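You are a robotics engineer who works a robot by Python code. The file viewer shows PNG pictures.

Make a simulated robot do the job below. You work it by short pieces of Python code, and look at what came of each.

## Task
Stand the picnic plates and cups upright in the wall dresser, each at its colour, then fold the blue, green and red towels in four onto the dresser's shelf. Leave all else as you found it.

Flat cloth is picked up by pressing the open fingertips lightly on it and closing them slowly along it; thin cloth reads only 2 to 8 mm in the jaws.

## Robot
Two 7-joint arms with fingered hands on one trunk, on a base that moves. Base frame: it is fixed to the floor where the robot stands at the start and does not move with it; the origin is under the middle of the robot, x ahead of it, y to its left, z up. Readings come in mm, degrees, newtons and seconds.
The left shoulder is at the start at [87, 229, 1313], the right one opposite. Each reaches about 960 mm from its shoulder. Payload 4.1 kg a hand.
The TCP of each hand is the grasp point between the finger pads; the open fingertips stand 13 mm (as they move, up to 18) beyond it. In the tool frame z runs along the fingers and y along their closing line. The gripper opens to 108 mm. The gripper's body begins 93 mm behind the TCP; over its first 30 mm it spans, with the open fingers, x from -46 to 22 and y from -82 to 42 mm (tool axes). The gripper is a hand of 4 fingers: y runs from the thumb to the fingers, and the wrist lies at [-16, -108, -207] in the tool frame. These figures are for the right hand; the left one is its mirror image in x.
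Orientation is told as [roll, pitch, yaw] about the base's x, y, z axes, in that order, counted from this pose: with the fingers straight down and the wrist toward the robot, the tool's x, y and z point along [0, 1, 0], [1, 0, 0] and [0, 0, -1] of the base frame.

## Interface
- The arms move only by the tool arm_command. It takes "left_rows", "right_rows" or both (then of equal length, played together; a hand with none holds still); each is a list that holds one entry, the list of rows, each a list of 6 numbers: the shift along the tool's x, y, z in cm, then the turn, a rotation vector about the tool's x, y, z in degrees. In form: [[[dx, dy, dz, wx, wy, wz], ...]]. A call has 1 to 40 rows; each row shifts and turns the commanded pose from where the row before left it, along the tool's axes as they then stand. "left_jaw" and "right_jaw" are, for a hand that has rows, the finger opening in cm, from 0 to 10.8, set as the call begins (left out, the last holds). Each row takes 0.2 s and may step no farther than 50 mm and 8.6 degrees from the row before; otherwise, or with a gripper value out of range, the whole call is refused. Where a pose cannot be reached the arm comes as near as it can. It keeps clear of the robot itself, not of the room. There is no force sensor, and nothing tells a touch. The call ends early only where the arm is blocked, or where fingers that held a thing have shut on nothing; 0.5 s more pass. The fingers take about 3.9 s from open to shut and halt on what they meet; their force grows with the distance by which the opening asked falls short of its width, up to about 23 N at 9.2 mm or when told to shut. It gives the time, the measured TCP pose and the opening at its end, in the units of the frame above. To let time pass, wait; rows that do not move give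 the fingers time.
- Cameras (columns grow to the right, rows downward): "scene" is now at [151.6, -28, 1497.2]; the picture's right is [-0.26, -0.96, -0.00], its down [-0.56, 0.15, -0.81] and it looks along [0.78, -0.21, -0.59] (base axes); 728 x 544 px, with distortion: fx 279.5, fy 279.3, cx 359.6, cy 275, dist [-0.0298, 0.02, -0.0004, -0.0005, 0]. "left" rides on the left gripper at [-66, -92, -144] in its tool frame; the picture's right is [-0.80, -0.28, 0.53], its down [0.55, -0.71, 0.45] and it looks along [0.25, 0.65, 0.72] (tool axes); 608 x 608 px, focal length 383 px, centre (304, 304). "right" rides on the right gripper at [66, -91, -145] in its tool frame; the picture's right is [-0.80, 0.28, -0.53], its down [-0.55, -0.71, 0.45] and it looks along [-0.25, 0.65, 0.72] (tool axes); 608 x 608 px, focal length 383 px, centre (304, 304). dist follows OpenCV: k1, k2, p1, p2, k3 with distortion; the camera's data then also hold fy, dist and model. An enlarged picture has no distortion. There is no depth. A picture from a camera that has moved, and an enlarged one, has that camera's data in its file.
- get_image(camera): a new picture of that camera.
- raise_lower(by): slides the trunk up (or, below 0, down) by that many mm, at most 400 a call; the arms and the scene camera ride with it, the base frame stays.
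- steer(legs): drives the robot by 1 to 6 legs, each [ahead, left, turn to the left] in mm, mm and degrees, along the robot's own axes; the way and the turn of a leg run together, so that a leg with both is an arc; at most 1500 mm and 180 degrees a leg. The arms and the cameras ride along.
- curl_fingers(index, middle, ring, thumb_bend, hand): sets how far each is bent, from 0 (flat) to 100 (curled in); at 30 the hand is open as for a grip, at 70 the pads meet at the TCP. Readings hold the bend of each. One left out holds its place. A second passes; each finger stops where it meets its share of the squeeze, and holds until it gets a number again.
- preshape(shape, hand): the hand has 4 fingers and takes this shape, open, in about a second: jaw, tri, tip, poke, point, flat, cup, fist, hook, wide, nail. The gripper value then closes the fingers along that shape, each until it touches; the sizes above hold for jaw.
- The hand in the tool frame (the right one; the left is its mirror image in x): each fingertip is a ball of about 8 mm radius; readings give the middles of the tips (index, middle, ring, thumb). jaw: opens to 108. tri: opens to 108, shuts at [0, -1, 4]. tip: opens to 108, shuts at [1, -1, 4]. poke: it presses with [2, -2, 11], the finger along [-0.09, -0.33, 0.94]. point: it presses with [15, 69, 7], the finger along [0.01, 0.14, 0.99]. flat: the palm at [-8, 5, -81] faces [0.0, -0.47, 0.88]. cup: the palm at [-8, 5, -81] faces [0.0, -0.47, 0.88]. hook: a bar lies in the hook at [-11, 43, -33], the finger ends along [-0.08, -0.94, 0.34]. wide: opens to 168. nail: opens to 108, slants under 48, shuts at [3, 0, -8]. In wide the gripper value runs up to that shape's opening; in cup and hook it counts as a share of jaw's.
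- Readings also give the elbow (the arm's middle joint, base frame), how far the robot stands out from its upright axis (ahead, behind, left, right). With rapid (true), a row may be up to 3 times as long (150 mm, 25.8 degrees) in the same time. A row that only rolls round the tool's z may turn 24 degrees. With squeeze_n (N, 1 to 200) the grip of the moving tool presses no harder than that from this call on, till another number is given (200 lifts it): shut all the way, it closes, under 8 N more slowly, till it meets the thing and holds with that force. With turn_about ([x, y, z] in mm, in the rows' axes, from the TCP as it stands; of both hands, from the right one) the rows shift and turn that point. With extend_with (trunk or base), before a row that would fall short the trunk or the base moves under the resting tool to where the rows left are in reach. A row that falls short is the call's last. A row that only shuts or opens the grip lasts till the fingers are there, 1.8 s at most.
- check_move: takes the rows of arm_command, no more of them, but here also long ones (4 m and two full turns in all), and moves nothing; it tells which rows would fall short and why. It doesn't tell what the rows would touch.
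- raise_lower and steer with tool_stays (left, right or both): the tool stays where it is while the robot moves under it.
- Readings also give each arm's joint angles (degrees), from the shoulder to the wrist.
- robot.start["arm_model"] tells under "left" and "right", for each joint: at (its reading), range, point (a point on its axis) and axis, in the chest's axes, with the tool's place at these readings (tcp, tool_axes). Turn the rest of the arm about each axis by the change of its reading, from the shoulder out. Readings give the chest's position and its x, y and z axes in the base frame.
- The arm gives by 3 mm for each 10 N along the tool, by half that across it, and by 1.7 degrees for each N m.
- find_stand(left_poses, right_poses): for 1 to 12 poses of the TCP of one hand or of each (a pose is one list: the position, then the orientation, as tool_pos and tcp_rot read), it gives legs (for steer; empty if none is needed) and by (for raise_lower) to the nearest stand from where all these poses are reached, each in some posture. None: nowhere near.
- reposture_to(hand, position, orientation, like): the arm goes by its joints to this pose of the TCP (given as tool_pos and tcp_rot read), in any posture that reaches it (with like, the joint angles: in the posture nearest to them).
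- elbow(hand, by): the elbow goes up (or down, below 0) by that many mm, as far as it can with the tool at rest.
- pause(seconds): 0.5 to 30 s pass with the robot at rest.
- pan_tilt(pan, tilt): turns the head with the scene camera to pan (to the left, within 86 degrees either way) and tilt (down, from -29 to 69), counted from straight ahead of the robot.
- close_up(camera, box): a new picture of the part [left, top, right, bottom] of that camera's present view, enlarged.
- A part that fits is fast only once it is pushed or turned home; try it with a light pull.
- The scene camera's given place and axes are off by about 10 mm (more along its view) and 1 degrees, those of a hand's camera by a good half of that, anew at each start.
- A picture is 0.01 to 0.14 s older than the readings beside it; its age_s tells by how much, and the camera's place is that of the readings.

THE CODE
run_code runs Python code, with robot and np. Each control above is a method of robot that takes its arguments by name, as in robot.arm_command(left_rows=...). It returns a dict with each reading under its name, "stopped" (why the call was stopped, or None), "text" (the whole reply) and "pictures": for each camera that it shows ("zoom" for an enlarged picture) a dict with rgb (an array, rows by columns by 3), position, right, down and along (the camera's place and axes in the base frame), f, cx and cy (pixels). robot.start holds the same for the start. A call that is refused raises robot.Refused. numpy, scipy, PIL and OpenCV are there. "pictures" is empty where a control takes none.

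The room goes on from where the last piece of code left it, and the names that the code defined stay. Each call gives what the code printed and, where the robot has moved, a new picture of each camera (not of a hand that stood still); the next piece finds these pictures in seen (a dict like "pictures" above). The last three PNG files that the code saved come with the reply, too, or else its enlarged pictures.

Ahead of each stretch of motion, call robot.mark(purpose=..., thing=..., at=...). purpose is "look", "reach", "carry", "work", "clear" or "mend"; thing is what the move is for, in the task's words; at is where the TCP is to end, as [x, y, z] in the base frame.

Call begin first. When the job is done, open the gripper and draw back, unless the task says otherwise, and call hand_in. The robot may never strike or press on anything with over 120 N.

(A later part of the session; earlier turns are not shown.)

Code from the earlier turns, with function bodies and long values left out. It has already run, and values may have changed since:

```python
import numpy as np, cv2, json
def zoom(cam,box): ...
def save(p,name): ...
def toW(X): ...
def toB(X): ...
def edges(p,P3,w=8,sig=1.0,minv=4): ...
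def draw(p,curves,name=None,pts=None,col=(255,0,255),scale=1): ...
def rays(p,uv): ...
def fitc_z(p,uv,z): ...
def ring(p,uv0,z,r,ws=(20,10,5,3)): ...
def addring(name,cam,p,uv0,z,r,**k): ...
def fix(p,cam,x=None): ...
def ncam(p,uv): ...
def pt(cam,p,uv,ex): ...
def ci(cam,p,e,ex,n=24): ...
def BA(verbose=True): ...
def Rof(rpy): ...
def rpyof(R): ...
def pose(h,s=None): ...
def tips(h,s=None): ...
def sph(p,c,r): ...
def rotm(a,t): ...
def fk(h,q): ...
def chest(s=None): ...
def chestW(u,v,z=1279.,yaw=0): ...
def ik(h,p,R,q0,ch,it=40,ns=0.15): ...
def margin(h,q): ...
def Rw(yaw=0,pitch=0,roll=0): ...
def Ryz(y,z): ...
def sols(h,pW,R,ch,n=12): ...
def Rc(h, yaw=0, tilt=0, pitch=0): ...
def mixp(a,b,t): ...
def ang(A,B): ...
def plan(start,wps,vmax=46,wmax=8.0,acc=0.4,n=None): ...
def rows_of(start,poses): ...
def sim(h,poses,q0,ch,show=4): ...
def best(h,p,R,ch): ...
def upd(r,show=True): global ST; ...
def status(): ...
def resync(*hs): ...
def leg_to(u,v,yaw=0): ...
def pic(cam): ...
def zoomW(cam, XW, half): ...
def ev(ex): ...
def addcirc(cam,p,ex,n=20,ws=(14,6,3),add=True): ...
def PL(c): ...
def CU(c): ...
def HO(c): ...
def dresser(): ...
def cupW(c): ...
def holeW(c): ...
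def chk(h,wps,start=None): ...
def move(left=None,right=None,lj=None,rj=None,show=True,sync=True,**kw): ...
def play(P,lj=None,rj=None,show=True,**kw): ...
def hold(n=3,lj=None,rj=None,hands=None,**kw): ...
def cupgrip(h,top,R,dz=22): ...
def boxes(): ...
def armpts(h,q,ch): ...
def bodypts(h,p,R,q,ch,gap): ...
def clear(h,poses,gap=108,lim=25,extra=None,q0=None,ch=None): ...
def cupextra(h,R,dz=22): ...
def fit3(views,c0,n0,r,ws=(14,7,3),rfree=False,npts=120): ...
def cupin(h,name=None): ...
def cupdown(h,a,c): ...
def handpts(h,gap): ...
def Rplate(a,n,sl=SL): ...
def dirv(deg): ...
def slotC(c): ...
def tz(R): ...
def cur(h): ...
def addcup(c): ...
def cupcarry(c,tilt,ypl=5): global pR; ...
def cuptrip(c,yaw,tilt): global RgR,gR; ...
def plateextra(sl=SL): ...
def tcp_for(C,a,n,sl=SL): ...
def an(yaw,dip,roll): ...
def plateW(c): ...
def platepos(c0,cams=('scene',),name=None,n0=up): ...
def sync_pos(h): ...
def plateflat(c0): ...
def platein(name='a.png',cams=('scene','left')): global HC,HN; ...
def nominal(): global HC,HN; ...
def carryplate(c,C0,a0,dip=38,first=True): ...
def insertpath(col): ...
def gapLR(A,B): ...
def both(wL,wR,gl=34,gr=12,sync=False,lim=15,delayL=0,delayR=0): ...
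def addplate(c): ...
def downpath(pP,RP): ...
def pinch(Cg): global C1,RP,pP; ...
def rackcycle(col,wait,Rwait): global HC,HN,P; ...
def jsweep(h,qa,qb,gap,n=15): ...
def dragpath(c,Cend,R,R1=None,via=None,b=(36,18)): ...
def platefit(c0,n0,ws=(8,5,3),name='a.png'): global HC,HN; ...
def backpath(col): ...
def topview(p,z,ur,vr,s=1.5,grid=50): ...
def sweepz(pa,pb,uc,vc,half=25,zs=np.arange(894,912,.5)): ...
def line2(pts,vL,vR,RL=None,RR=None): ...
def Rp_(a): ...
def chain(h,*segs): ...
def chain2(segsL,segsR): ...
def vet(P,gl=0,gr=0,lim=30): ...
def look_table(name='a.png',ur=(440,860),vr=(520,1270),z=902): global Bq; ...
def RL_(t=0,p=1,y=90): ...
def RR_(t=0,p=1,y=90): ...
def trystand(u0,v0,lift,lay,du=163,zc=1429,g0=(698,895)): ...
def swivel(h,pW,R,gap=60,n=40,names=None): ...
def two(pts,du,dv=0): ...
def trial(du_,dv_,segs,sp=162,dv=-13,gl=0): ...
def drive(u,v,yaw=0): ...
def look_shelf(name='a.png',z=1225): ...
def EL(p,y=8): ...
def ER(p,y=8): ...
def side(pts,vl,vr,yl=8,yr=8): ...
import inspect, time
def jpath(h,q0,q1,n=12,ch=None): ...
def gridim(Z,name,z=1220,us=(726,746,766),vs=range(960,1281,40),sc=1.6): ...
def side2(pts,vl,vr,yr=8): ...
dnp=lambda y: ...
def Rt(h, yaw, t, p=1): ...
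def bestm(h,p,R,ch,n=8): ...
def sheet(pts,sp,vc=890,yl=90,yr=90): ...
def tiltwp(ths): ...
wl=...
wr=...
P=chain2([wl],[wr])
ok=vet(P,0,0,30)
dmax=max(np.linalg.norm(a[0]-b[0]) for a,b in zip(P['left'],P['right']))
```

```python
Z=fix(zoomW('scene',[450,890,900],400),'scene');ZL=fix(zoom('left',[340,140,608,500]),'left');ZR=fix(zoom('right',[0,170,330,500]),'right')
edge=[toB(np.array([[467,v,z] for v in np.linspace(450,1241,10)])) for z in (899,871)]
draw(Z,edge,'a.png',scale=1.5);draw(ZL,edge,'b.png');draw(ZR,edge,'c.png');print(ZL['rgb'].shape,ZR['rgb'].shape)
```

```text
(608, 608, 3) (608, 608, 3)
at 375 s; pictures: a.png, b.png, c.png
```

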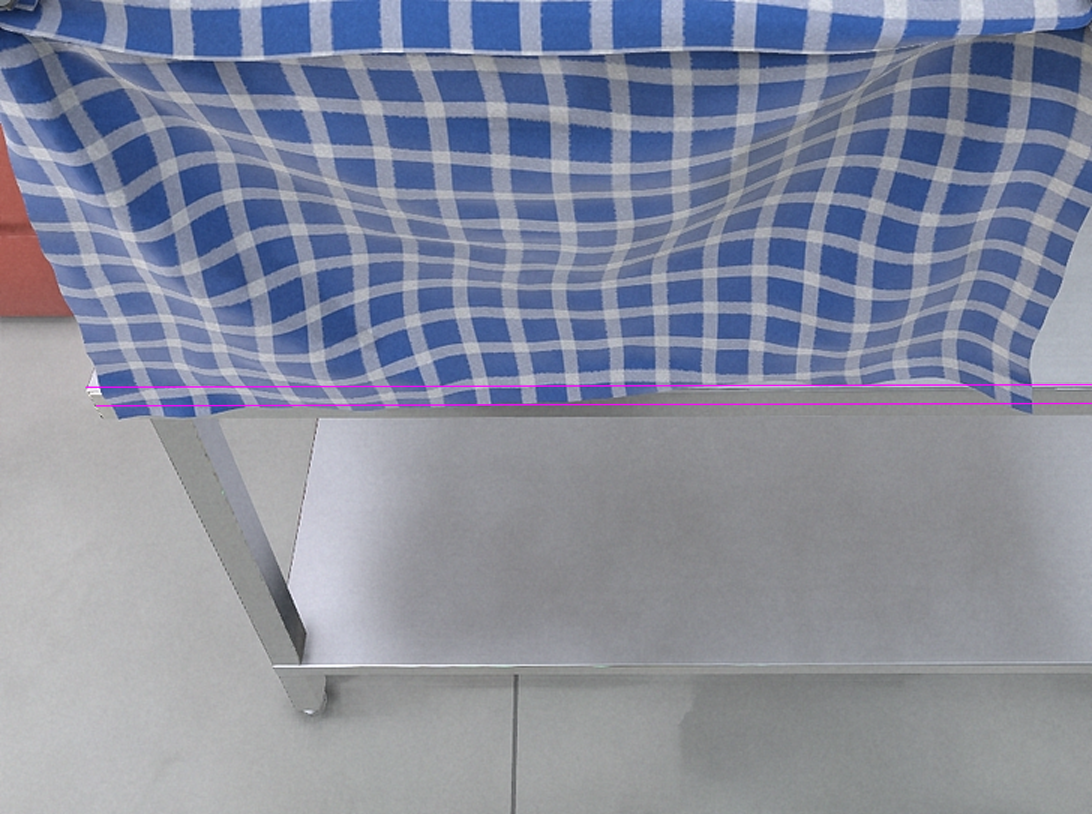

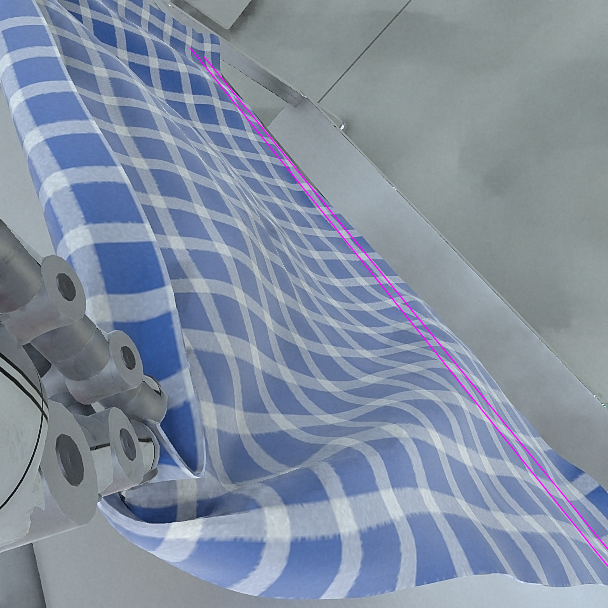

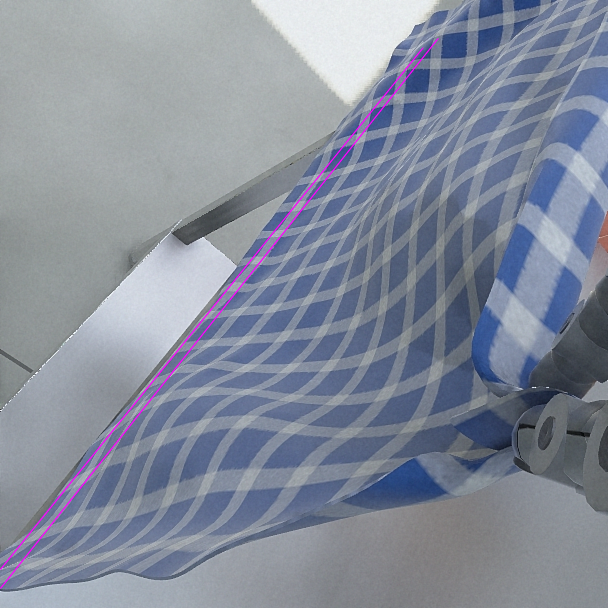

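```python
w=sheet([(445,1280,20,22,20),(511,1272,18,26,40),(588,1197,16,30,50),(683,1099,20,28,40),(710,1069,22,20,0)],524,887)
P=chain2([w[0]],[w[1]]);ok=vet(P,0,0,30)
if ok:
    robot.mark(purpose='mend',thing='blue towel',at=P['left'][-1][0].tolist())
    play(P)
    look_table('a.png',(400,860),(500,1280),902)
```

```text
left rows 17 near: {} margin 11 ikerr 0 qend [ 51.  39. -34.  66.  87. -66. -81.]
right rows 17 near: {} margin 11 ikerr 0 qend [ 57.  44. -50.  64. 100. -57. -82.]
hands apart (337, 13, (np.int64(28), np.int64(28)))
reach ok
rows 17
t 379.4 base [-80.4 888.6] -0.4 chest z 1425.3 out [820.0, 290.0, 500.0, 520.0]
  left [ 710.4 1149.6 1070. ] err [0.4 0.6 1. ] 0.3 gap 0.0 q [49, 38, -29, 68, 82, -69, -79] elb [ 300. 1305. 1260.]
  right [ 711.1  625.6 1069.8] err [1.1 0.6 0.8] 0.2 gap 0.4 q [59, 47, -55, 67, 105, -54, -82] elb [ 313.  441. 1331.]
at 379 s; pictures: scene, right, left, a.png
```

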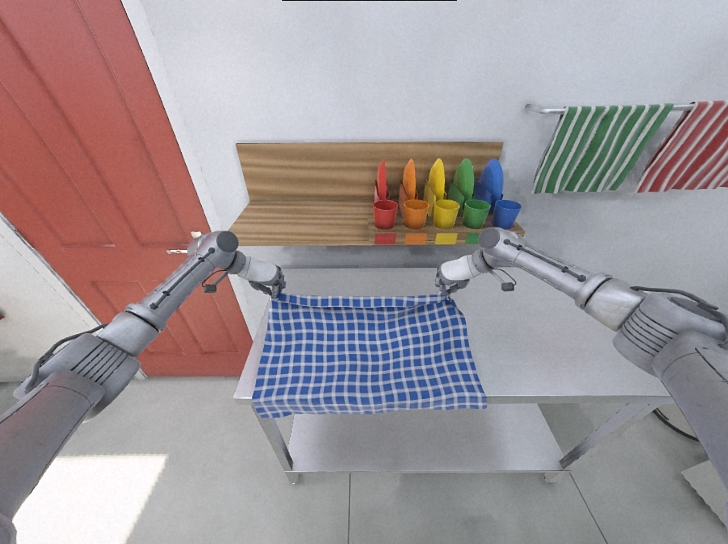

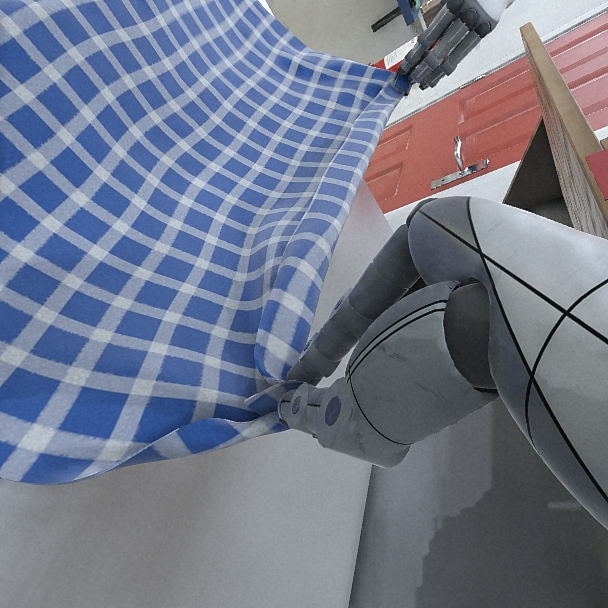

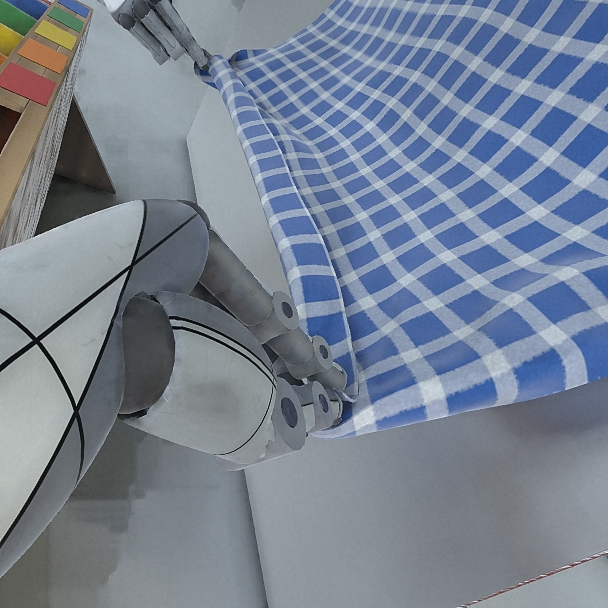

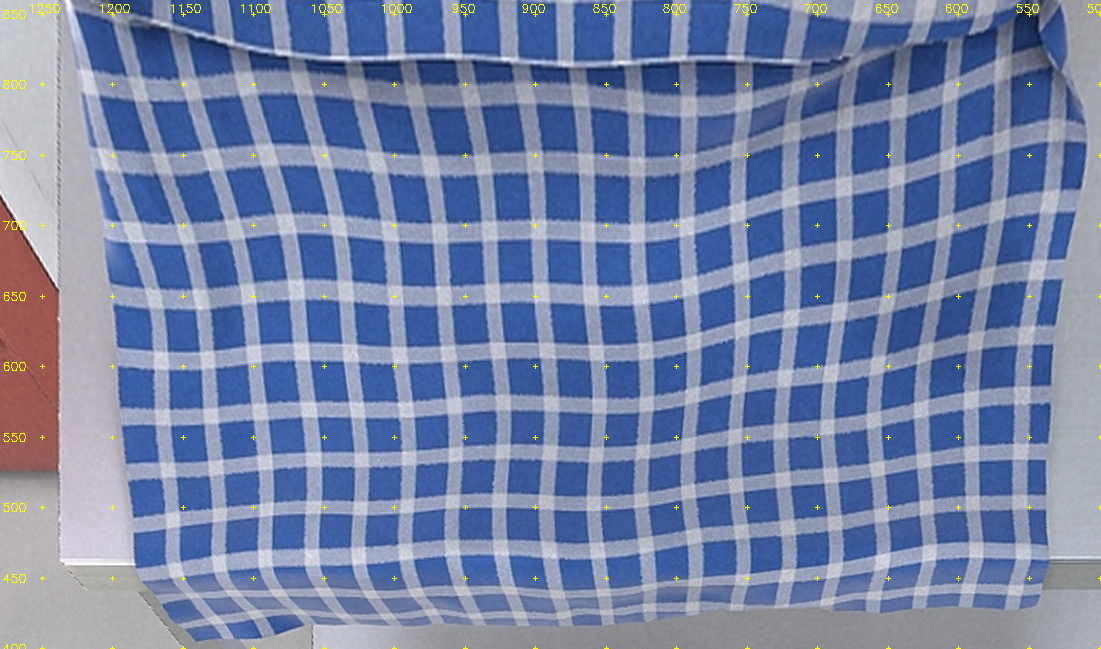

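```python
wl=[([698,1149,1200],Rt('left',90,20),20,0)];wr=[([698,625,1158],Rt('right',90,20),20,0)]
P=chain2([wl],[wr]);ok=vet(P,0,0,30)
if ok:
    robot.mark(purpose='mend',thing='blue towel',at=P['left'][-1][0].tolist())
    play(P)
    look_table('a.png',(400,760),(500,1280),902)
```

```text
left rows 8 near: {} margin 37 ikerr 0 qend [ 56.  45. -28.  76.  88. -78. -68.]
right rows 8 near: {} margin 53 ikerr 0 qend [ 62.  51. -50.  74. 103. -62. -72.]
hands apart (336, 6, (np.int64(28), np.int64(28)))
reach ok
rows 8
t 382.9 base [-80.4 888.6] -0.4 chest z 1424.9 out [810.0, 290.0, 530.0, 550.0]
  left [ 697.8 1148.7 1200.4] err [-0.2 -0.3  0.4] 0.2 gap 0.0 q [55, 44, -25, 78, 86, -79, -67] elb [ 311. 1330. 1312.]
  right [ 697.7  625.1 1159.1] err [-0.3  0.1  1.1] 0.2 gap 0.4 q [64, 54, -55, 76, 106, -59, -72] elb [ 307.  415. 1379.]
at 383 s; pictures: scene, right, left, a.png
```

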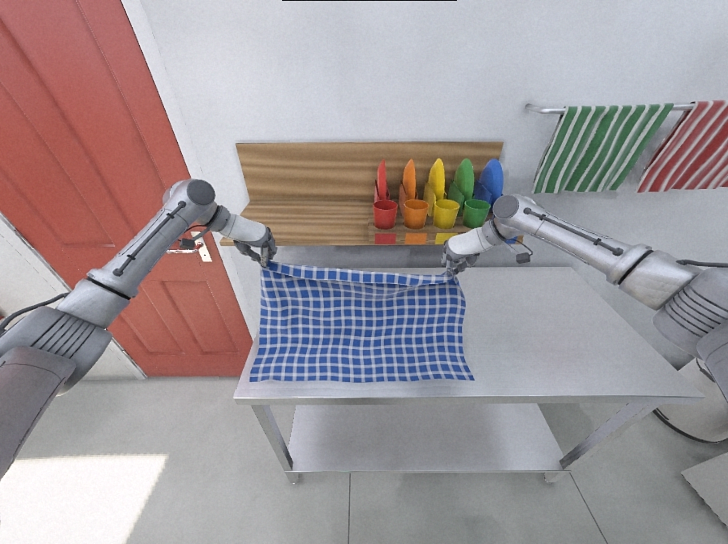

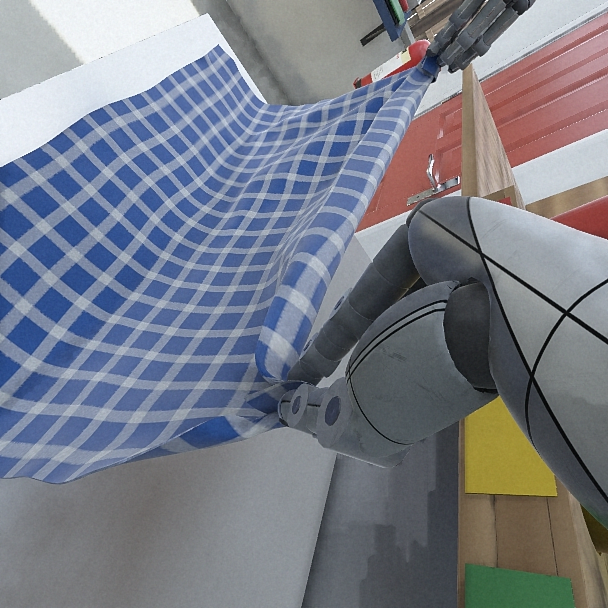

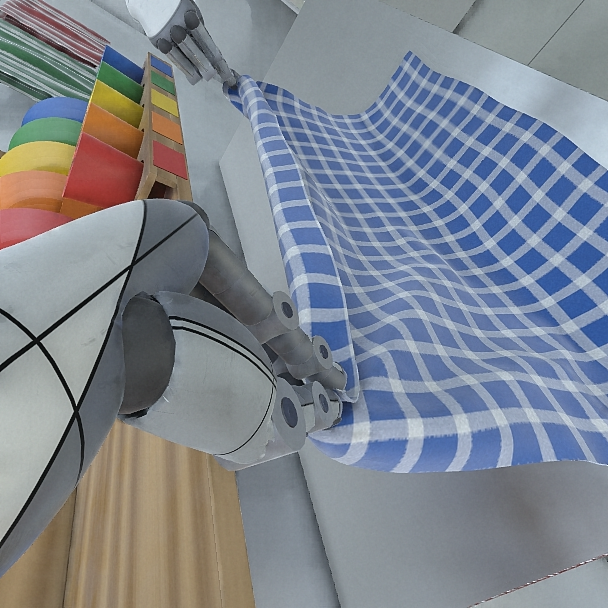

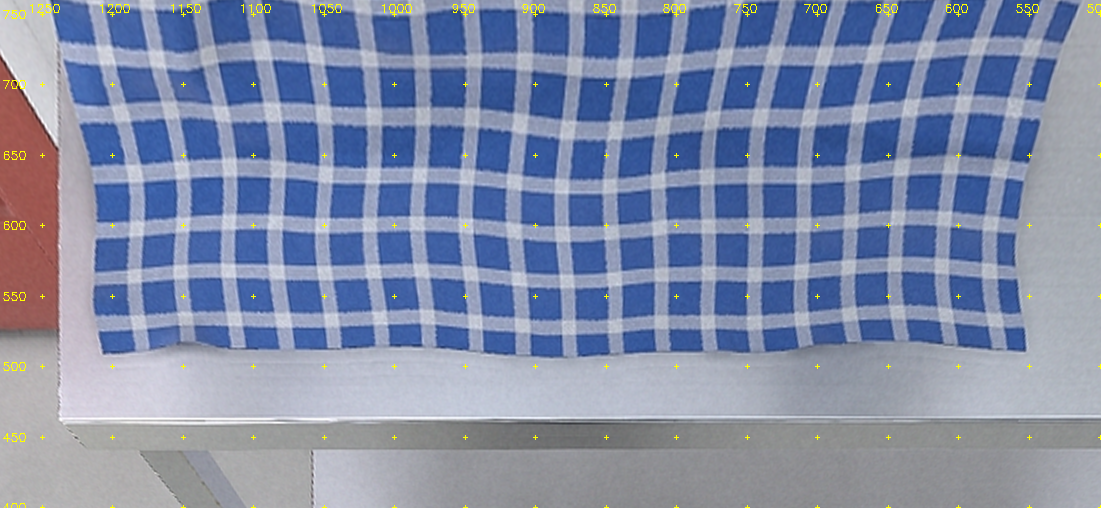

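```python
w=sheet([(728,1125,26,24,30),(730,1092,26,20,25),(668,1075,18,26,40),(600,1025,8,24,40),(556,968,0,18,30),(545,932,-2,12,0)],524,876)
P=chain2([w[0]],[w[1]]);ok=vet(P,0,0,30)
if ok:
    robot.mark(purpose='work',thing='blue towel',at=P['left'][-1][0].tolist())
    play(P)
    look_table('a.png',(440,800),(500,1280),903)
```

```text
left rows 19 near: {'shelf': (28, 'row', 1, 'part', 9), 'table': (21, 'row', 18, 'part', 4)} margin 37 ikerr 0 qend [ 36.  40. -37.  77.  89. -73. -68.]
right rows 19 near: {'table': (21, 'row', 18, 'part', 4)} margin 50 ikerr 0 qend [ 43.  47. -52.  74. 102. -65. -72.]
hands apart (336, 0, (np.int64(28), np.int64(28)))
reach ok
rows 19
t 387.7 base [-80.4 888.6] -0.4 chest z 1424.9 out [690.0, 290.0, 530.0, 550.0]
  left [ 543.4 1138.6  932.8] err [-1.6  0.6  0.8] 0.3 gap 0.0 q [34, 39, -33, 78, 85, -76, -67] elb [ 230. 1329. 1193.]
  right [544.6 614.7 932.1] err [-0.4  0.7  0.1] 0.3 gap 0.4 q [47, 50, -61, 76, 108, -59, -73] elb [ 262.  409. 1278.]
at 388 s; pictures: scene, right, left, a.png
```

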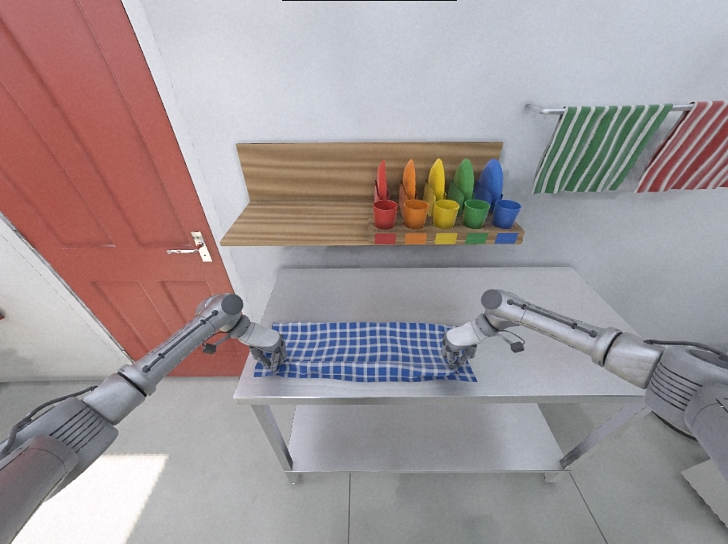

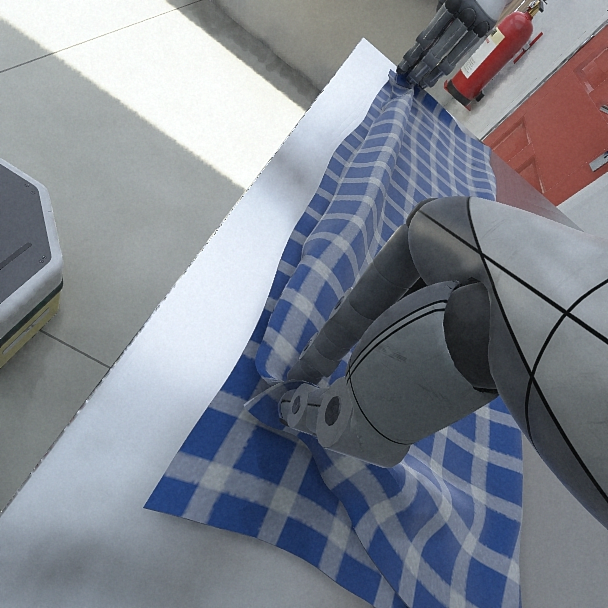

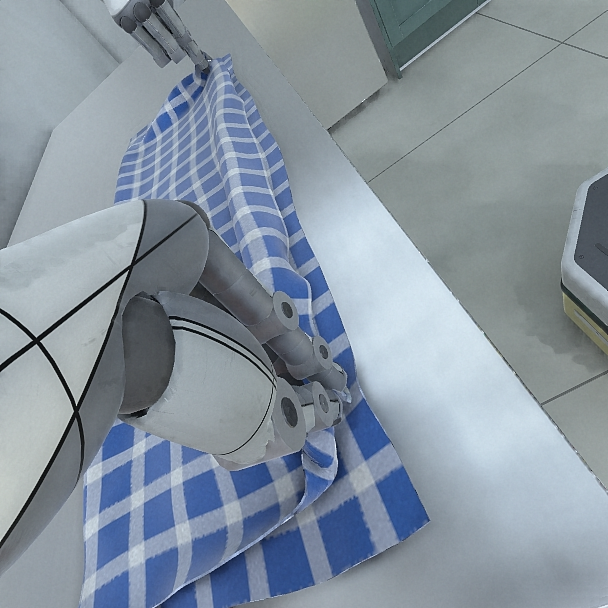

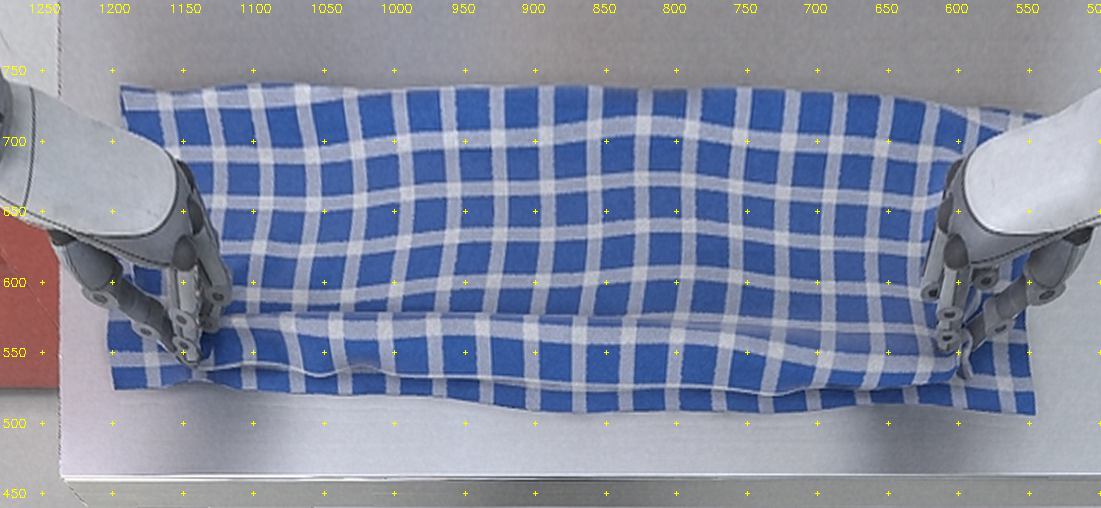

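```python
wl=[([543,1156,930],None,5,8),([548,1165,960],None,14,20),([600,1130,1010],Rt('left',90,0),30,0)]
wr=[([544,598,930],None,5,8),([544,592,960],None,14,20),([530,640,1010],Rt('right',90,0),30,0)]
P=chain2([wl],[wr]);ok=vet(P,56,56,10)
if ok:
    robot.mark(purpose='clear',thing='blue towel',at=P['left'][-1][0].tolist())
    play(P,lj=60,rj=54)
    look_table('a.png',(440,800),(500,1280),903)
```

```text
left rows 9 near: {} margin 36 ikerr 0 qend [ 44.  39. -34.  73.  89. -79. -66.]
right rows 9 near: {} margin 52 ikerr 0 qend [ 46.  56. -55.  92. 103. -60. -60.]
hands apart (339, 8, (np.int64(28), np.int64(28)))
reach ok
rows 9
t 390.0 base [-80.4 888.6] -0.3 chest z 1423.6 out [740.0, 290.0, 520.0, 590.0]
  left [ 598.6 1130.4 1010.9] err [-1.4  0.4  0.9] 0.2 gap 60.1 q [43, 39, -31, 75, 87, -80, -65] elb [ 274. 1317. 1231.]
  right [ 529.6  640.3 1010.9] err [-0.4  0.3  0.9] 0.3 gap 55.4 q [51, 58, -62, 94, 106, -55, -60] elb [ 252.  374. 1326.]
at 390 s; pictures: scene, right, left, a.png
```

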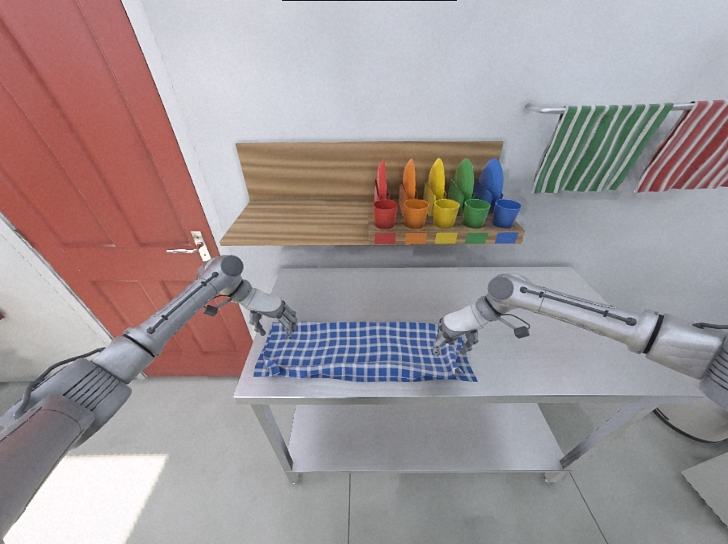

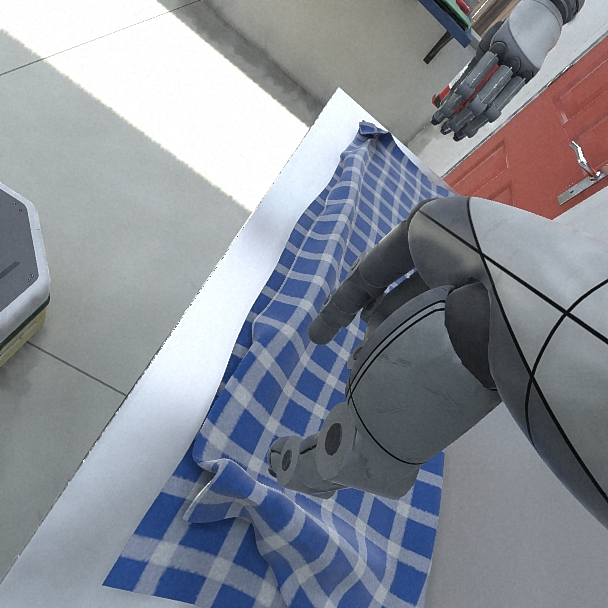

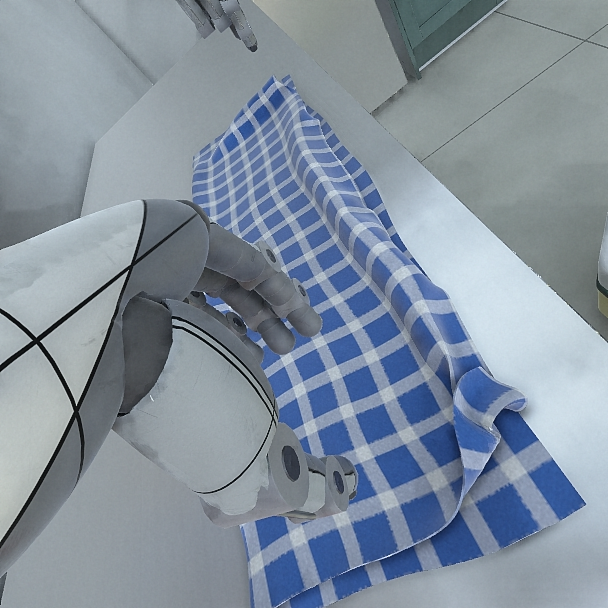

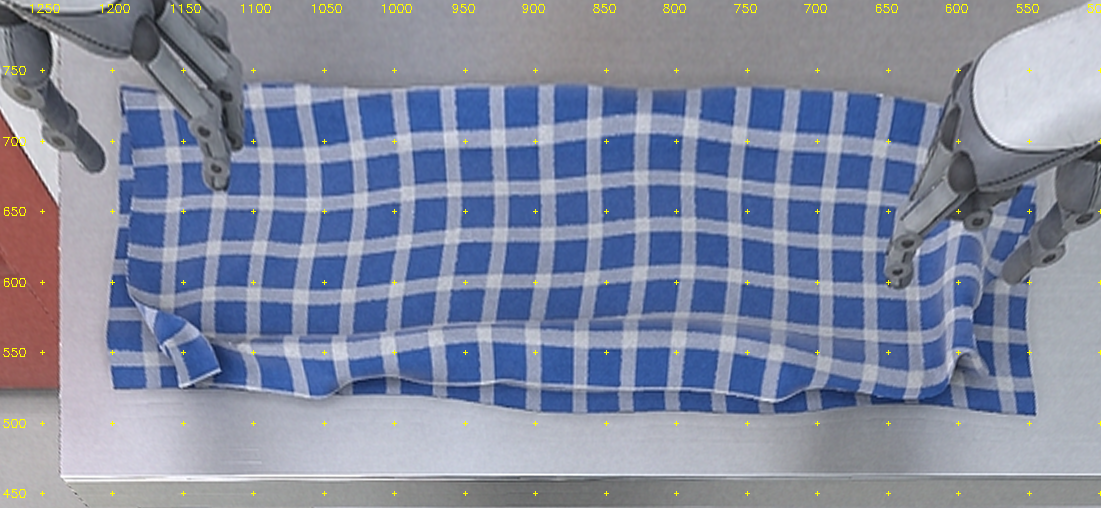

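```python
for n in ('lift','lay'):
    print(n,globals().get(n))
def mintilt(h,p,ln,ch,lim=700):
    for t in range(0,70,3):
        R=RL_(t,1+ln) if h=='left' else RR_(t,1-ln)
        w=toB(p)+R@np.array([16 if h=='left' else -16,-108,-207]);c,C=ch;s=c+C@np.array([87,229 if h=='left' else -229,34])
        if np.linalg.norm(w-s)<lim: return t,int(np.linalg.norm(w-s))
for st in [(165,1015),(165,940)]:
    ch=chestW(st[0],st[1],1429);print(st)
    for v,z in [(915,1570),(1000,1510),(1100,1430),(1180,1330),(1228,1250)]:
        print('  ',v,z,[(ln,mintilt('left',[965,v,z],ln,ch),mintilt('right',[790,v,z],ln,ch)) for ln in (0,20,35)])
```

```text
lift [(690, 890, 945, 10, 0, 0, 14, 15), (696, 895, 1040, 27, 0, 0, 30, 60), (700, 905, 1400, 28, 3, 0, 40, 90), (735, 910, 1548, 36, 20, 0, 36, 0)]
lay [(928, 938, 1543, 33, 24, 0, 20, 15), (928, 1002, 1503, 30, 22, 2, 28, 50), (928, 1100, 1428, 26, 18, 4, 28, 50), (928, 1190, 1333, 20, 14, 7, 28, 40), (928, 1236, 1256, 16, 10, 10, 22, 0)]
(165, 1015)
   915 1570 [(0, (39, 692), (0, 636)), (20, (36, 696), (0, 655)), (35, (39, 699), (0, 667))]
   1000 1510 [(0, (27, 689), (0, 617)), (20, (24, 696), (0, 645)), (35, (27, 696), (0, 665))]
   1100 1430 [(0, (15, 697), (0, 614)), (20, (15, 699), (0, 651)), (35, (21, 697), (0, 679))]
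   1180 1330 [(0, (12, 691), (0, 625)), (20, (15, 697), (0, 667)), (35, (27, 696), (3, 692))]
   1228 1250 [(0, (12, 692), (0, 645)), (20, (21, 693), (0, 687)), (35, (39, 698), (9, 698))]
(165, 940)
   915 1570 [(0, (33, 693), (0, 642)), (20, (33, 692), (0, 670)), (35, (36, 695), (0, 689))]
   1000 1510 [(0, (24, 690), (0, 633)), (20, (24, 692), (0, 669)), (35, (27, 696), (0, 695))]
   1100 1430 [(0, (15, 697), (0, 643)), (20, (18, 698), (0, 686)), (35, (27, 697), (9, 692))]
   1180 1330 [(0, (15, 689), (0, 663)), (20, (21, 698), (6, 692)), (35, (39, 696), (18, 696))]
   1228 1250 [(0, (15, 696), (0, 686)), (20, (30, 694), (12, 698)), (35, (63, 699), (30, 696))]
at 390 s; pictures: none, as the robot has not moved
```

```python
def tryrun(u0,v0,segs,du,dv=0,zc=1429,verbose=False):
    ch=chestW(u0,v0,zc);print('stand',u0,v0);L={}
    for i,h in enumerate(('left','right')):
        w0=two(segs[0],du,dv)[i][0];q,e,_=ik(h,toB(w0[0]),w0[1],[60,45,-60,90,90,-60,-40],ch,40,.03);print(' start',q.round(),round(e))
        Pp=[(toB(w0[0]),w0[1])]
        for s in segs[1:]: Pp+=plan(Pp[-1],two(s,du,dv)[i],n=26)
        L[h]=clear(h,Pp,0,22,q0=q,ch=ch)
        if verbose: sim(h,Pp,q,ch,5)
    gapLR(L['left'],L['right'])
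g0=[(700,861,912,22,0,0,0,0)]
lift=[(700,863,945,22,0,0,14,15),(705,870,1040,24,-4,0,30,60),(715,890,1270,28,-12,0,40,90),(745,900,1480,32,0,0,40,70),(850,900,1556,36,12,0,36,60),(972,900,1552,40,20,0,24,0)]
lay=[(972,925,1536,39,20,0,20,15),(972,992,1506,34,18,2,28,50),(972,1092,1432,28,14,4,28,50),(972,1183,1332,22,10,7,28,40),(972,1235,1252,20,6,10,22,0)]
for st in [(165,980),(165,1015)]: tryrun(*st,[g0,lift,lay],185,-8)
```

```text
stand 165 980
 start [ 40.  17. -75.  92.  27. -43. -11.] 0
left rows 53 near: {'table': (-2, 'row', 0, 'part', 0), 'shelf': (18, 'row', 52, 'part', 0)} margin 20 ikerr 0 qend [ 67.  43. -33.  56. 103. -78. -80.]
 start [ 24.  54. -72. 126.  49. -43. -19.] 0
right rows 53 near: {'table': (1, 'row', 0, 'part', 0), 'shelf': (18, 'row', 52, 'part', 0)} margin 1 ikerr 50 qend [ 93.   5. -67.  66.  87. -66. -13.]
hands apart (13, 25, (np.int64(21), np.int64(16)))
stand 165 1015
 start [ 42.  13. -76.  87.  26. -43.  -9.] 0
left rows 53 near: {'table': (-2, 'row', 0, 'part', 0), 'shelf': (18, 'row', 52, 'part', 0)} margin 24 ikerr 0 qend [ 67.  42. -33.  60. 101. -76. -76.]
 start [ 22.  58. -70. 127.  54. -41. -24.] 0
right rows 53 near: {'table': (1, 'row', 0, 'part', 0), 'shelf': (18, 'row', 52, 'part', 0)} margin 1 ikerr 53 qend [ 91.  11. -67.  74.  87. -66. -11.]
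hands apart (13, 25, (np.int64(21), np.int64(16)))
at 390 s; pictures: none, as the robot has not moved
```

```python
lift=[(700,863,945,22,0,0,14,15),(712,875,1040,24,-6,0,30,60),(728,895,1250,28,-16,0,40,60),(760,905,1420,30,-6,0,40,70),(800,905,1545,34,10,0,36,50),(880,902,1558,37,20,0,36,50),(972,900,1552,40,26,0,24,0)]
lay=[(972,925,1536,39,25,0,20,15),(972,992,1506,34,21,2,28,50),(972,1092,1432,28,15,4,28,50),(972,1183,1332,22,10,7,28,40),(972,1235,1252,20,6,10,22,0)]
tryrun(150,1015,[g0,lift,lay],185,-8,verbose=True)
```

```text
stand 150 1015
 start [ 43.  12. -76.  85.  29. -41. -11.] 0
left rows 53 near: {'table': (-2, 'row', 0, 'part', 0), 'shelf': (9, 'row', 10, 'part', 8), 'cuprail': (16, 'row', 11, 'part', 8)} margin 28 ikerr 0 qend [ 70.  39. -33.  53. 101. -77. -80.]
0 [700. 857. 912.] [ 43.  12. -76.  85.  29. -42. -11.] e 0 m 35 elb [ 494. 1274. 1156.] wr [ 638.  969. 1108.]
5 [ 709.  868. 1016.] [ 48.  18. -71.  99.  32. -53.  -8.] e 0 m 41 elb [ 526. 1300. 1193.] wr [ 642.  980. 1211.]
10 [ 724.  886. 1200.] [ 63.  25. -63. 114.  44. -66.  -2.] e 0 m 30 elb [ 584. 1322. 1297.] wr [ 646.  998. 1390.]
15 [ 755.  899. 1391.] [ 83.  31. -54. 112.  66. -70.  -3.] e 0 m 32 elb [ 614. 1324. 1446.] wr [ 668. 1011. 1577.]
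20 [ 826.  900. 1548.] [100.  31. -51.  89.  80. -71. -19.] e 0 m 44 elb [ 605. 1288. 1557.] wr [ 722. 1012. 1725.]
25 [ 961.  896. 1553.] [105.  19. -51.  51.  83. -64. -48.] e 0 m 42 elb [ 600. 1199. 1569.] wr [ 843. 1008. 1721.]
30 [ 972.  946. 1525.] [100.  23. -47.  55.  84. -66. -50.] e 0 m 46 elb [ 610. 1238. 1544.] wr [ 862. 1060. 1697.]
35 [ 972. 1032. 1474.] [ 91.  31. -43.  62.  89. -70. -53.] e 0 m 45 elb [ 613. 1308. 1504.] wr [ 882. 1154. 1652.]
40 [ 972. 1108. 1409.] [ 83.  37. -40.  64.  93. -73. -59.] e 0 m 42 elb [ 605. 1360. 1461.] wr [ 899. 1236. 1591.]
45 [ 972. 1173. 1337.] [ 76.  39. -36.  61.  97. -75. -67.] e 0 m 40 elb [ 594. 1389. 1422.] wr [ 914. 1309. 1518.]
50 [ 972. 1220. 1269.] [ 70.  39. -33.  55.  99. -77. -77.] e 0 m 38 elb [ 586. 1400. 1388.] wr [ 923. 1363. 1448.]
52 [ 972. 1231. 1252.] [ 69.  38. -31.  53.  99. -78. -80.] e 0 m 37 elb [ 585. 1399. 1381.] wr [ 925. 1377. 1429.]
 start [ 24.  58. -70. 125.  57. -41. -25.] 0
right rows 53 near: {'table': (1, 'row', 0, 'part', 0), 'shelf': (18, 'row', 52, 'part', 0)} margin 4 ikerr 0 qend [ 91.   9. -67.  70.  87. -67. -14.]
0 [515. 865. 912.] [ 24.  58. -70. 125.  57. -41. -26.] e 0 m 19 elb [ 360.  479. 1232.] wr [ 531.  753. 1117.]
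5 [ 524.  876. 1016.] [ 32.  62. -64. 135.  69. -50. -18.] e 0 m 9 elb [ 394.  467. 1281.] wr [ 556.  764. 1219.]
10 [ 539.  894. 1200.] [ 53.  67. -51. 139. 104. -60.  -9.] e 0 m 5 elb [ 456.  472. 1385.] wr [ 603.  782. 1396.]
15 [ 570.  907. 1391.] [ 74.  69. -38. 132. 124. -71.  -3.] e 0 m 12 elb [ 487.  494. 1486.] wr [ 613.  795. 1592.]
20 [ 641.  908. 1548.] [ 91.  66. -34. 118. 119. -81. -10.] e 0 m 26 elb [ 504.  530. 1562.] wr [ 611.  796. 1751.]
25 [ 776.  904. 1553.] [ 91.  59. -41. 102. 105. -78. -27.] e 0 m 37 elb [ 535.  563. 1552.] wr [ 703.  792. 1745.]
30 [ 787.  954. 1525.] [ 92.  54. -46. 101. 101. -75. -24.] e 0 m 40 elb [ 557.  595. 1549.] wr [ 720.  845. 1721.]
35 [ 787. 1040. 1474.] [ 94.  43. -52.  98.  97. -73. -17.] e 0 m 42 elb [ 589.  659. 1541.] wr [ 736.  938. 1679.]
40 [ 787. 1116. 1409.] [ 94.  33. -58.  93.  93. -71. -12.] e 0 m 44 elb [ 611.  724. 1519.] wr [ 752. 1021. 1621.]
45 [ 787. 1181. 1337.] [ 93.  22. -63.  84.  89. -68. -11.] e 0 m 45 elb [ 620.  790. 1487.] wr [ 765. 1095. 1553.]
50 [ 787. 1228. 1269.] [ 91.  12. -66.  73.  88. -67. -13.] e 0 m 35 elb [ 616.  849. 1454.] wr [ 777. 1151. 1490.]
52 [ 787. 1239. 1252.] [ 91.   9. -66.  70.  87. -67. -14.] e 0 m 32 elb [ 613.  865. 1445.] wr [ 780. 1164. 1474.]
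hands apart (20, 23, (np.int64(21), np.int64(16)))
at 390 s; pictures: none, as the robot has not moved
```

```python
robot.mark(purpose='reach',thing='blue towel',at=toB([700,857,912]).tolist())
upd(robot.steer(legs=[leg_to(138,1010)],tool_stays='both'),False)
upd(robot.preshape(shape='tip',hand='left'),False);resync();status()
look_table('a.png',(440,800),(500,1280),903)
```

```text
t 396.6 base [ 137.7 1009.2] -0.0 chest z 1425.5 out [520.0, 290.0, 550.0, 690.0]
  left [ 594.7 1131.5 1011.3] err [0. 0. 0.] 0.0 gap 104.9 q [21, 42, -38, 125, 68, -74, -31] elb [ 364. 1480. 1159.]
  right [ 525.6  641.1 1010.8] err [0. 0. 0.] 0.0 gap 55.4 q [28, 90, -60, 123, 113, -40, -72] elb [ 297.  397. 1422.]
at 397 s; pictures: scene, right, left, a.png
```

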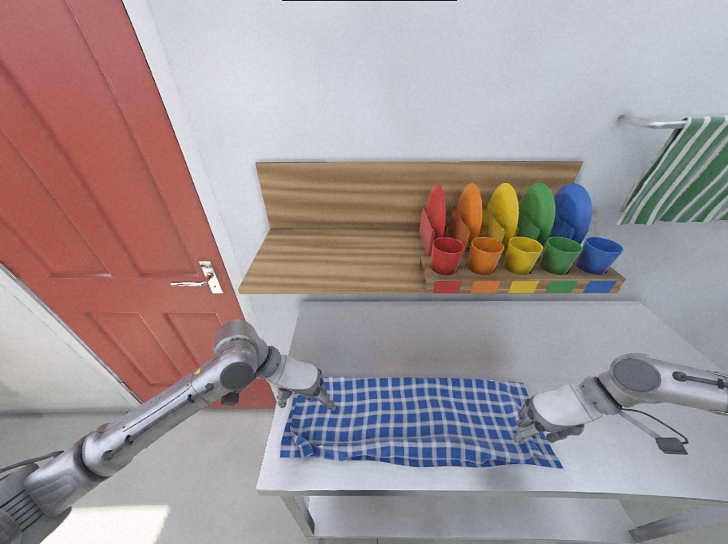

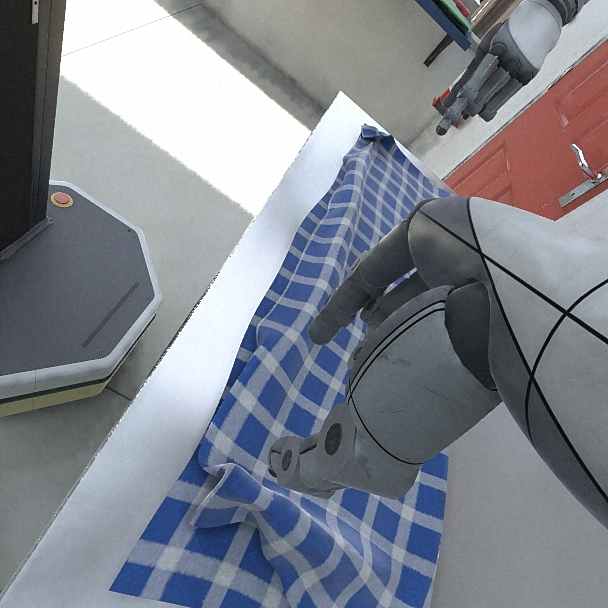

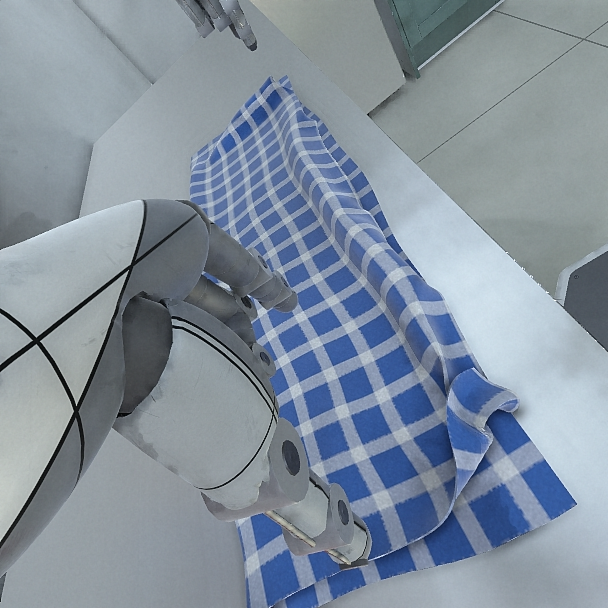

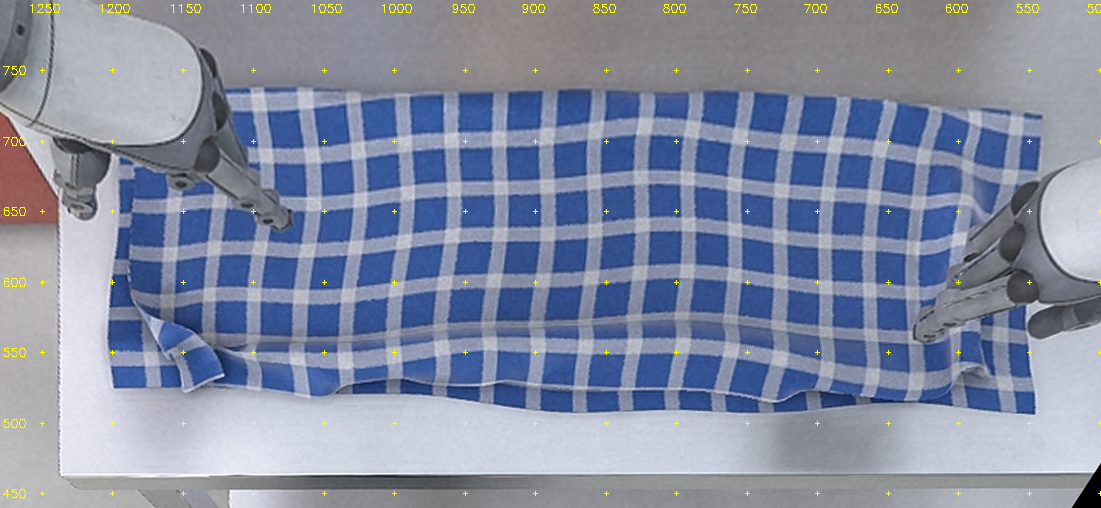

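```python
upd(robot.pause(seconds=.5),False);resync()
wl=[([700,875,985],RL_(22),0,50),([702,859,940],RL_(22),24,15),([702,859,912.5],RL_(22),10,0)]
wr=[([516,845,985],RR_(0),0,50),([514.5,864,940],RR_(0),24,15),([514.5,864,911],RR_(0),10,0)]
P=chain2([wl],[wr]);ok=vet(P,58,54,10)
if ok:
    robot.mark(purpose='reach',thing='blue towel',at=toB([702,859,912]).tolist())
    play(P,lj=58,rj=54);print(toW(np.array(tips('left')))[[0,3]],toW(np.array(tips('right')))[[0,3]])
    hold(10,lj=0,rj=0,squeeze_n=23)
    save(zoom('right',[180,280,420,520]),'a.png');save(zoom('left',[200,280,440,520]),'b.png')
```

```text
left rows 12 near: {'table': (-1, 'row', 11, 'part', 0)} margin 20 ikerr 0 qend [ 35.   7. -62.  84.  30. -49. -28.]
right rows 12 near: {'table': (1, 'row', 11, 'part', 12)} margin 10 ikerr 0 qend [ 26.  57. -70. 124.  58. -41. -25.]
hands apart (43, 11, (np.int64(20), np.int64(11)))
reach ok
rows 12
t 400.1 base [ 137.8 1009.2] -0.0 chest z 1425.9 out [600.0, 290.0, 320.0, 610.0]
  left [701.7 859.2 912.5] err [-0.3  0.2  0. ] 0.3 gap 59.7 q [34, 7, -61, 85, 30, -50, -28] elb [ 439. 1250. 1116.]
  right [515.1 863.5 913.5] err [ 0.6 -0.5  2.5] 0.5 gap 55.8 q [26, 58, -70, 125, 56, -42, -24] elb [ 361.  476. 1232.]
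[[703.6 822.  909.9]
 [706.7 896.1 910.1]] [[514.9 898.6 908.6]
 [517.7 828.8 910.3]]
rows 10
t 405.6 base [ 137.8 1009.2] -0.0 chest z 1425.8 out [590.0, 290.0, 320.0, 610.0]
  left [701.6 858.9 914.3] err [-0.4 -0.1  1.8] 0.2 gap 0.0 q [34, 7, -61, 85, 29, -50, -28] elb [ 439. 1249. 1116.]
  right [515.3 863.7 913.9] err [ 0.8 -0.3  2.9] 0.3 gap 0.0 q [26, 58, -70, 125, 57, -41, -24] elb [ 361.  476. 1232.]
at 406 s; pictures: scene, right, left, a.png, b.png
```

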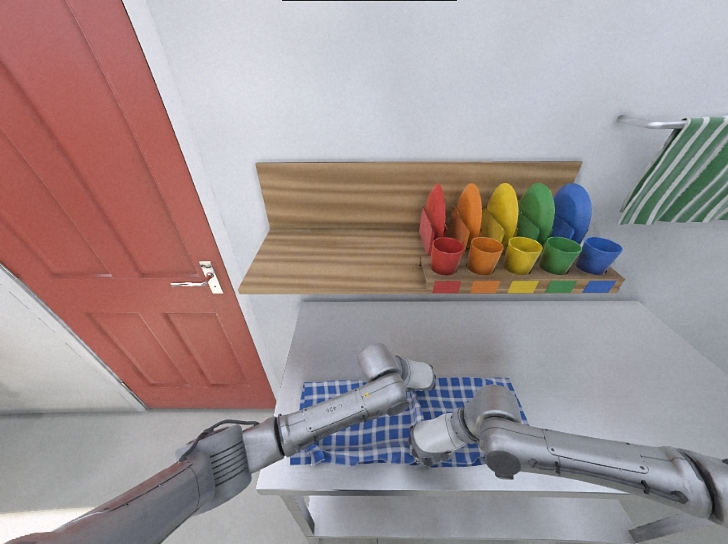

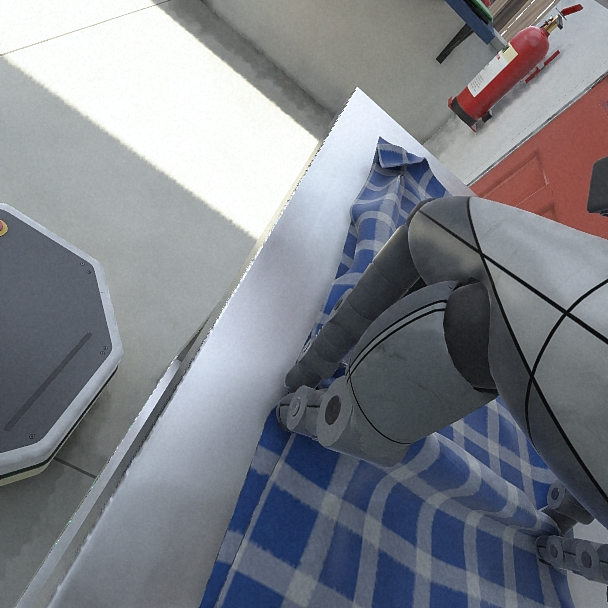

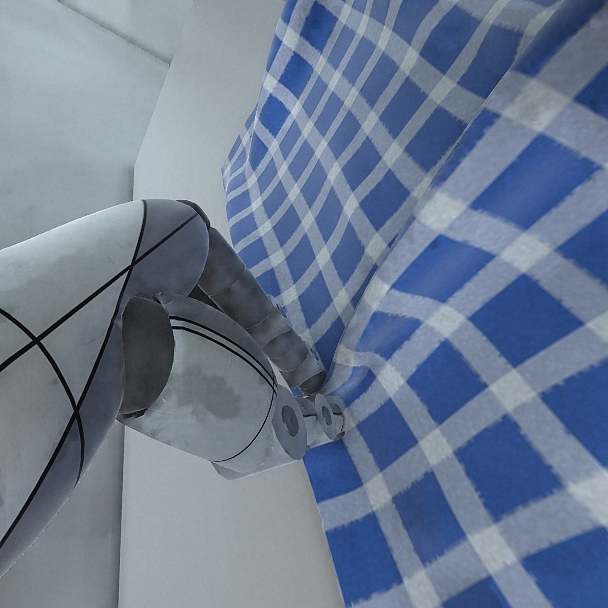

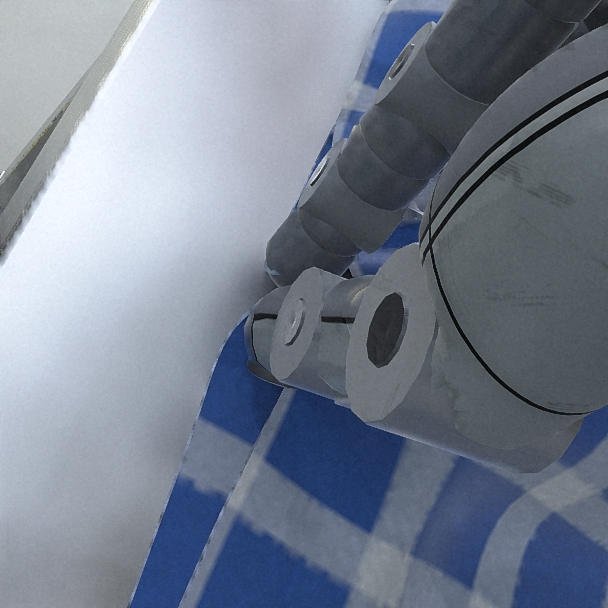

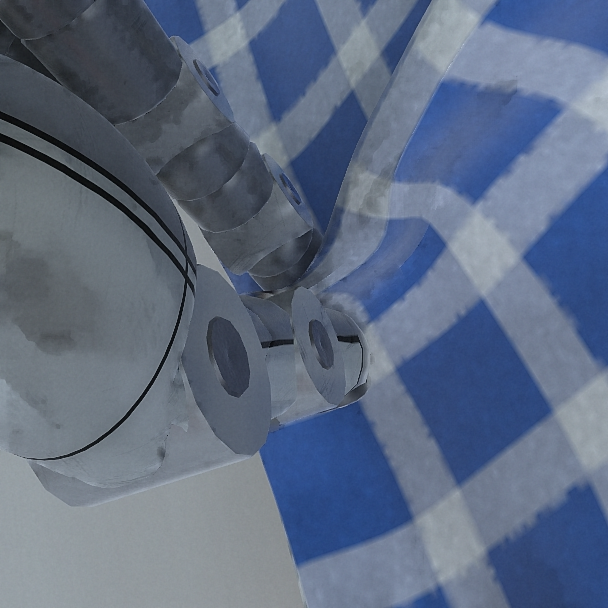

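```python
wl=[([702,860,938],RL_(22),10,0)];wr=[([515,865,937],RR_(0),10,0)]
robot.mark(purpose='carry',thing='blue towel',at=toB([702,860,938]).tolist())
move(left=wl,right=wr)
save(zoom('right',[180,280,420,520]),'a.png');save(zoom('left',[200,280,440,520]),'b.png');save(zoomW('scene',[540,880,915],130),'c.png')
```

```text
rows 3
t 407.5 base [ 137.8 1009.2] -0.0 chest z 1425.8 out [600.0, 290.0, 320.0, 610.0]
  left [703.2 861.2 937.5] err [ 1.2  1.2 -0.5] 0.2 gap 0.0 q [35, 8, -60, 89, 30, -53, -27] elb [ 445. 1256. 1121.]
  right [516.8 865.6 936.1] err [ 1.8  0.6 -0.9] 0.2 gap 0.0 q [27, 59, -70, 128, 57, -43, -22] elb [ 365.  471. 1242.]
at 408 s; pictures: scene, right, left, a.png, b.png, c.png
```

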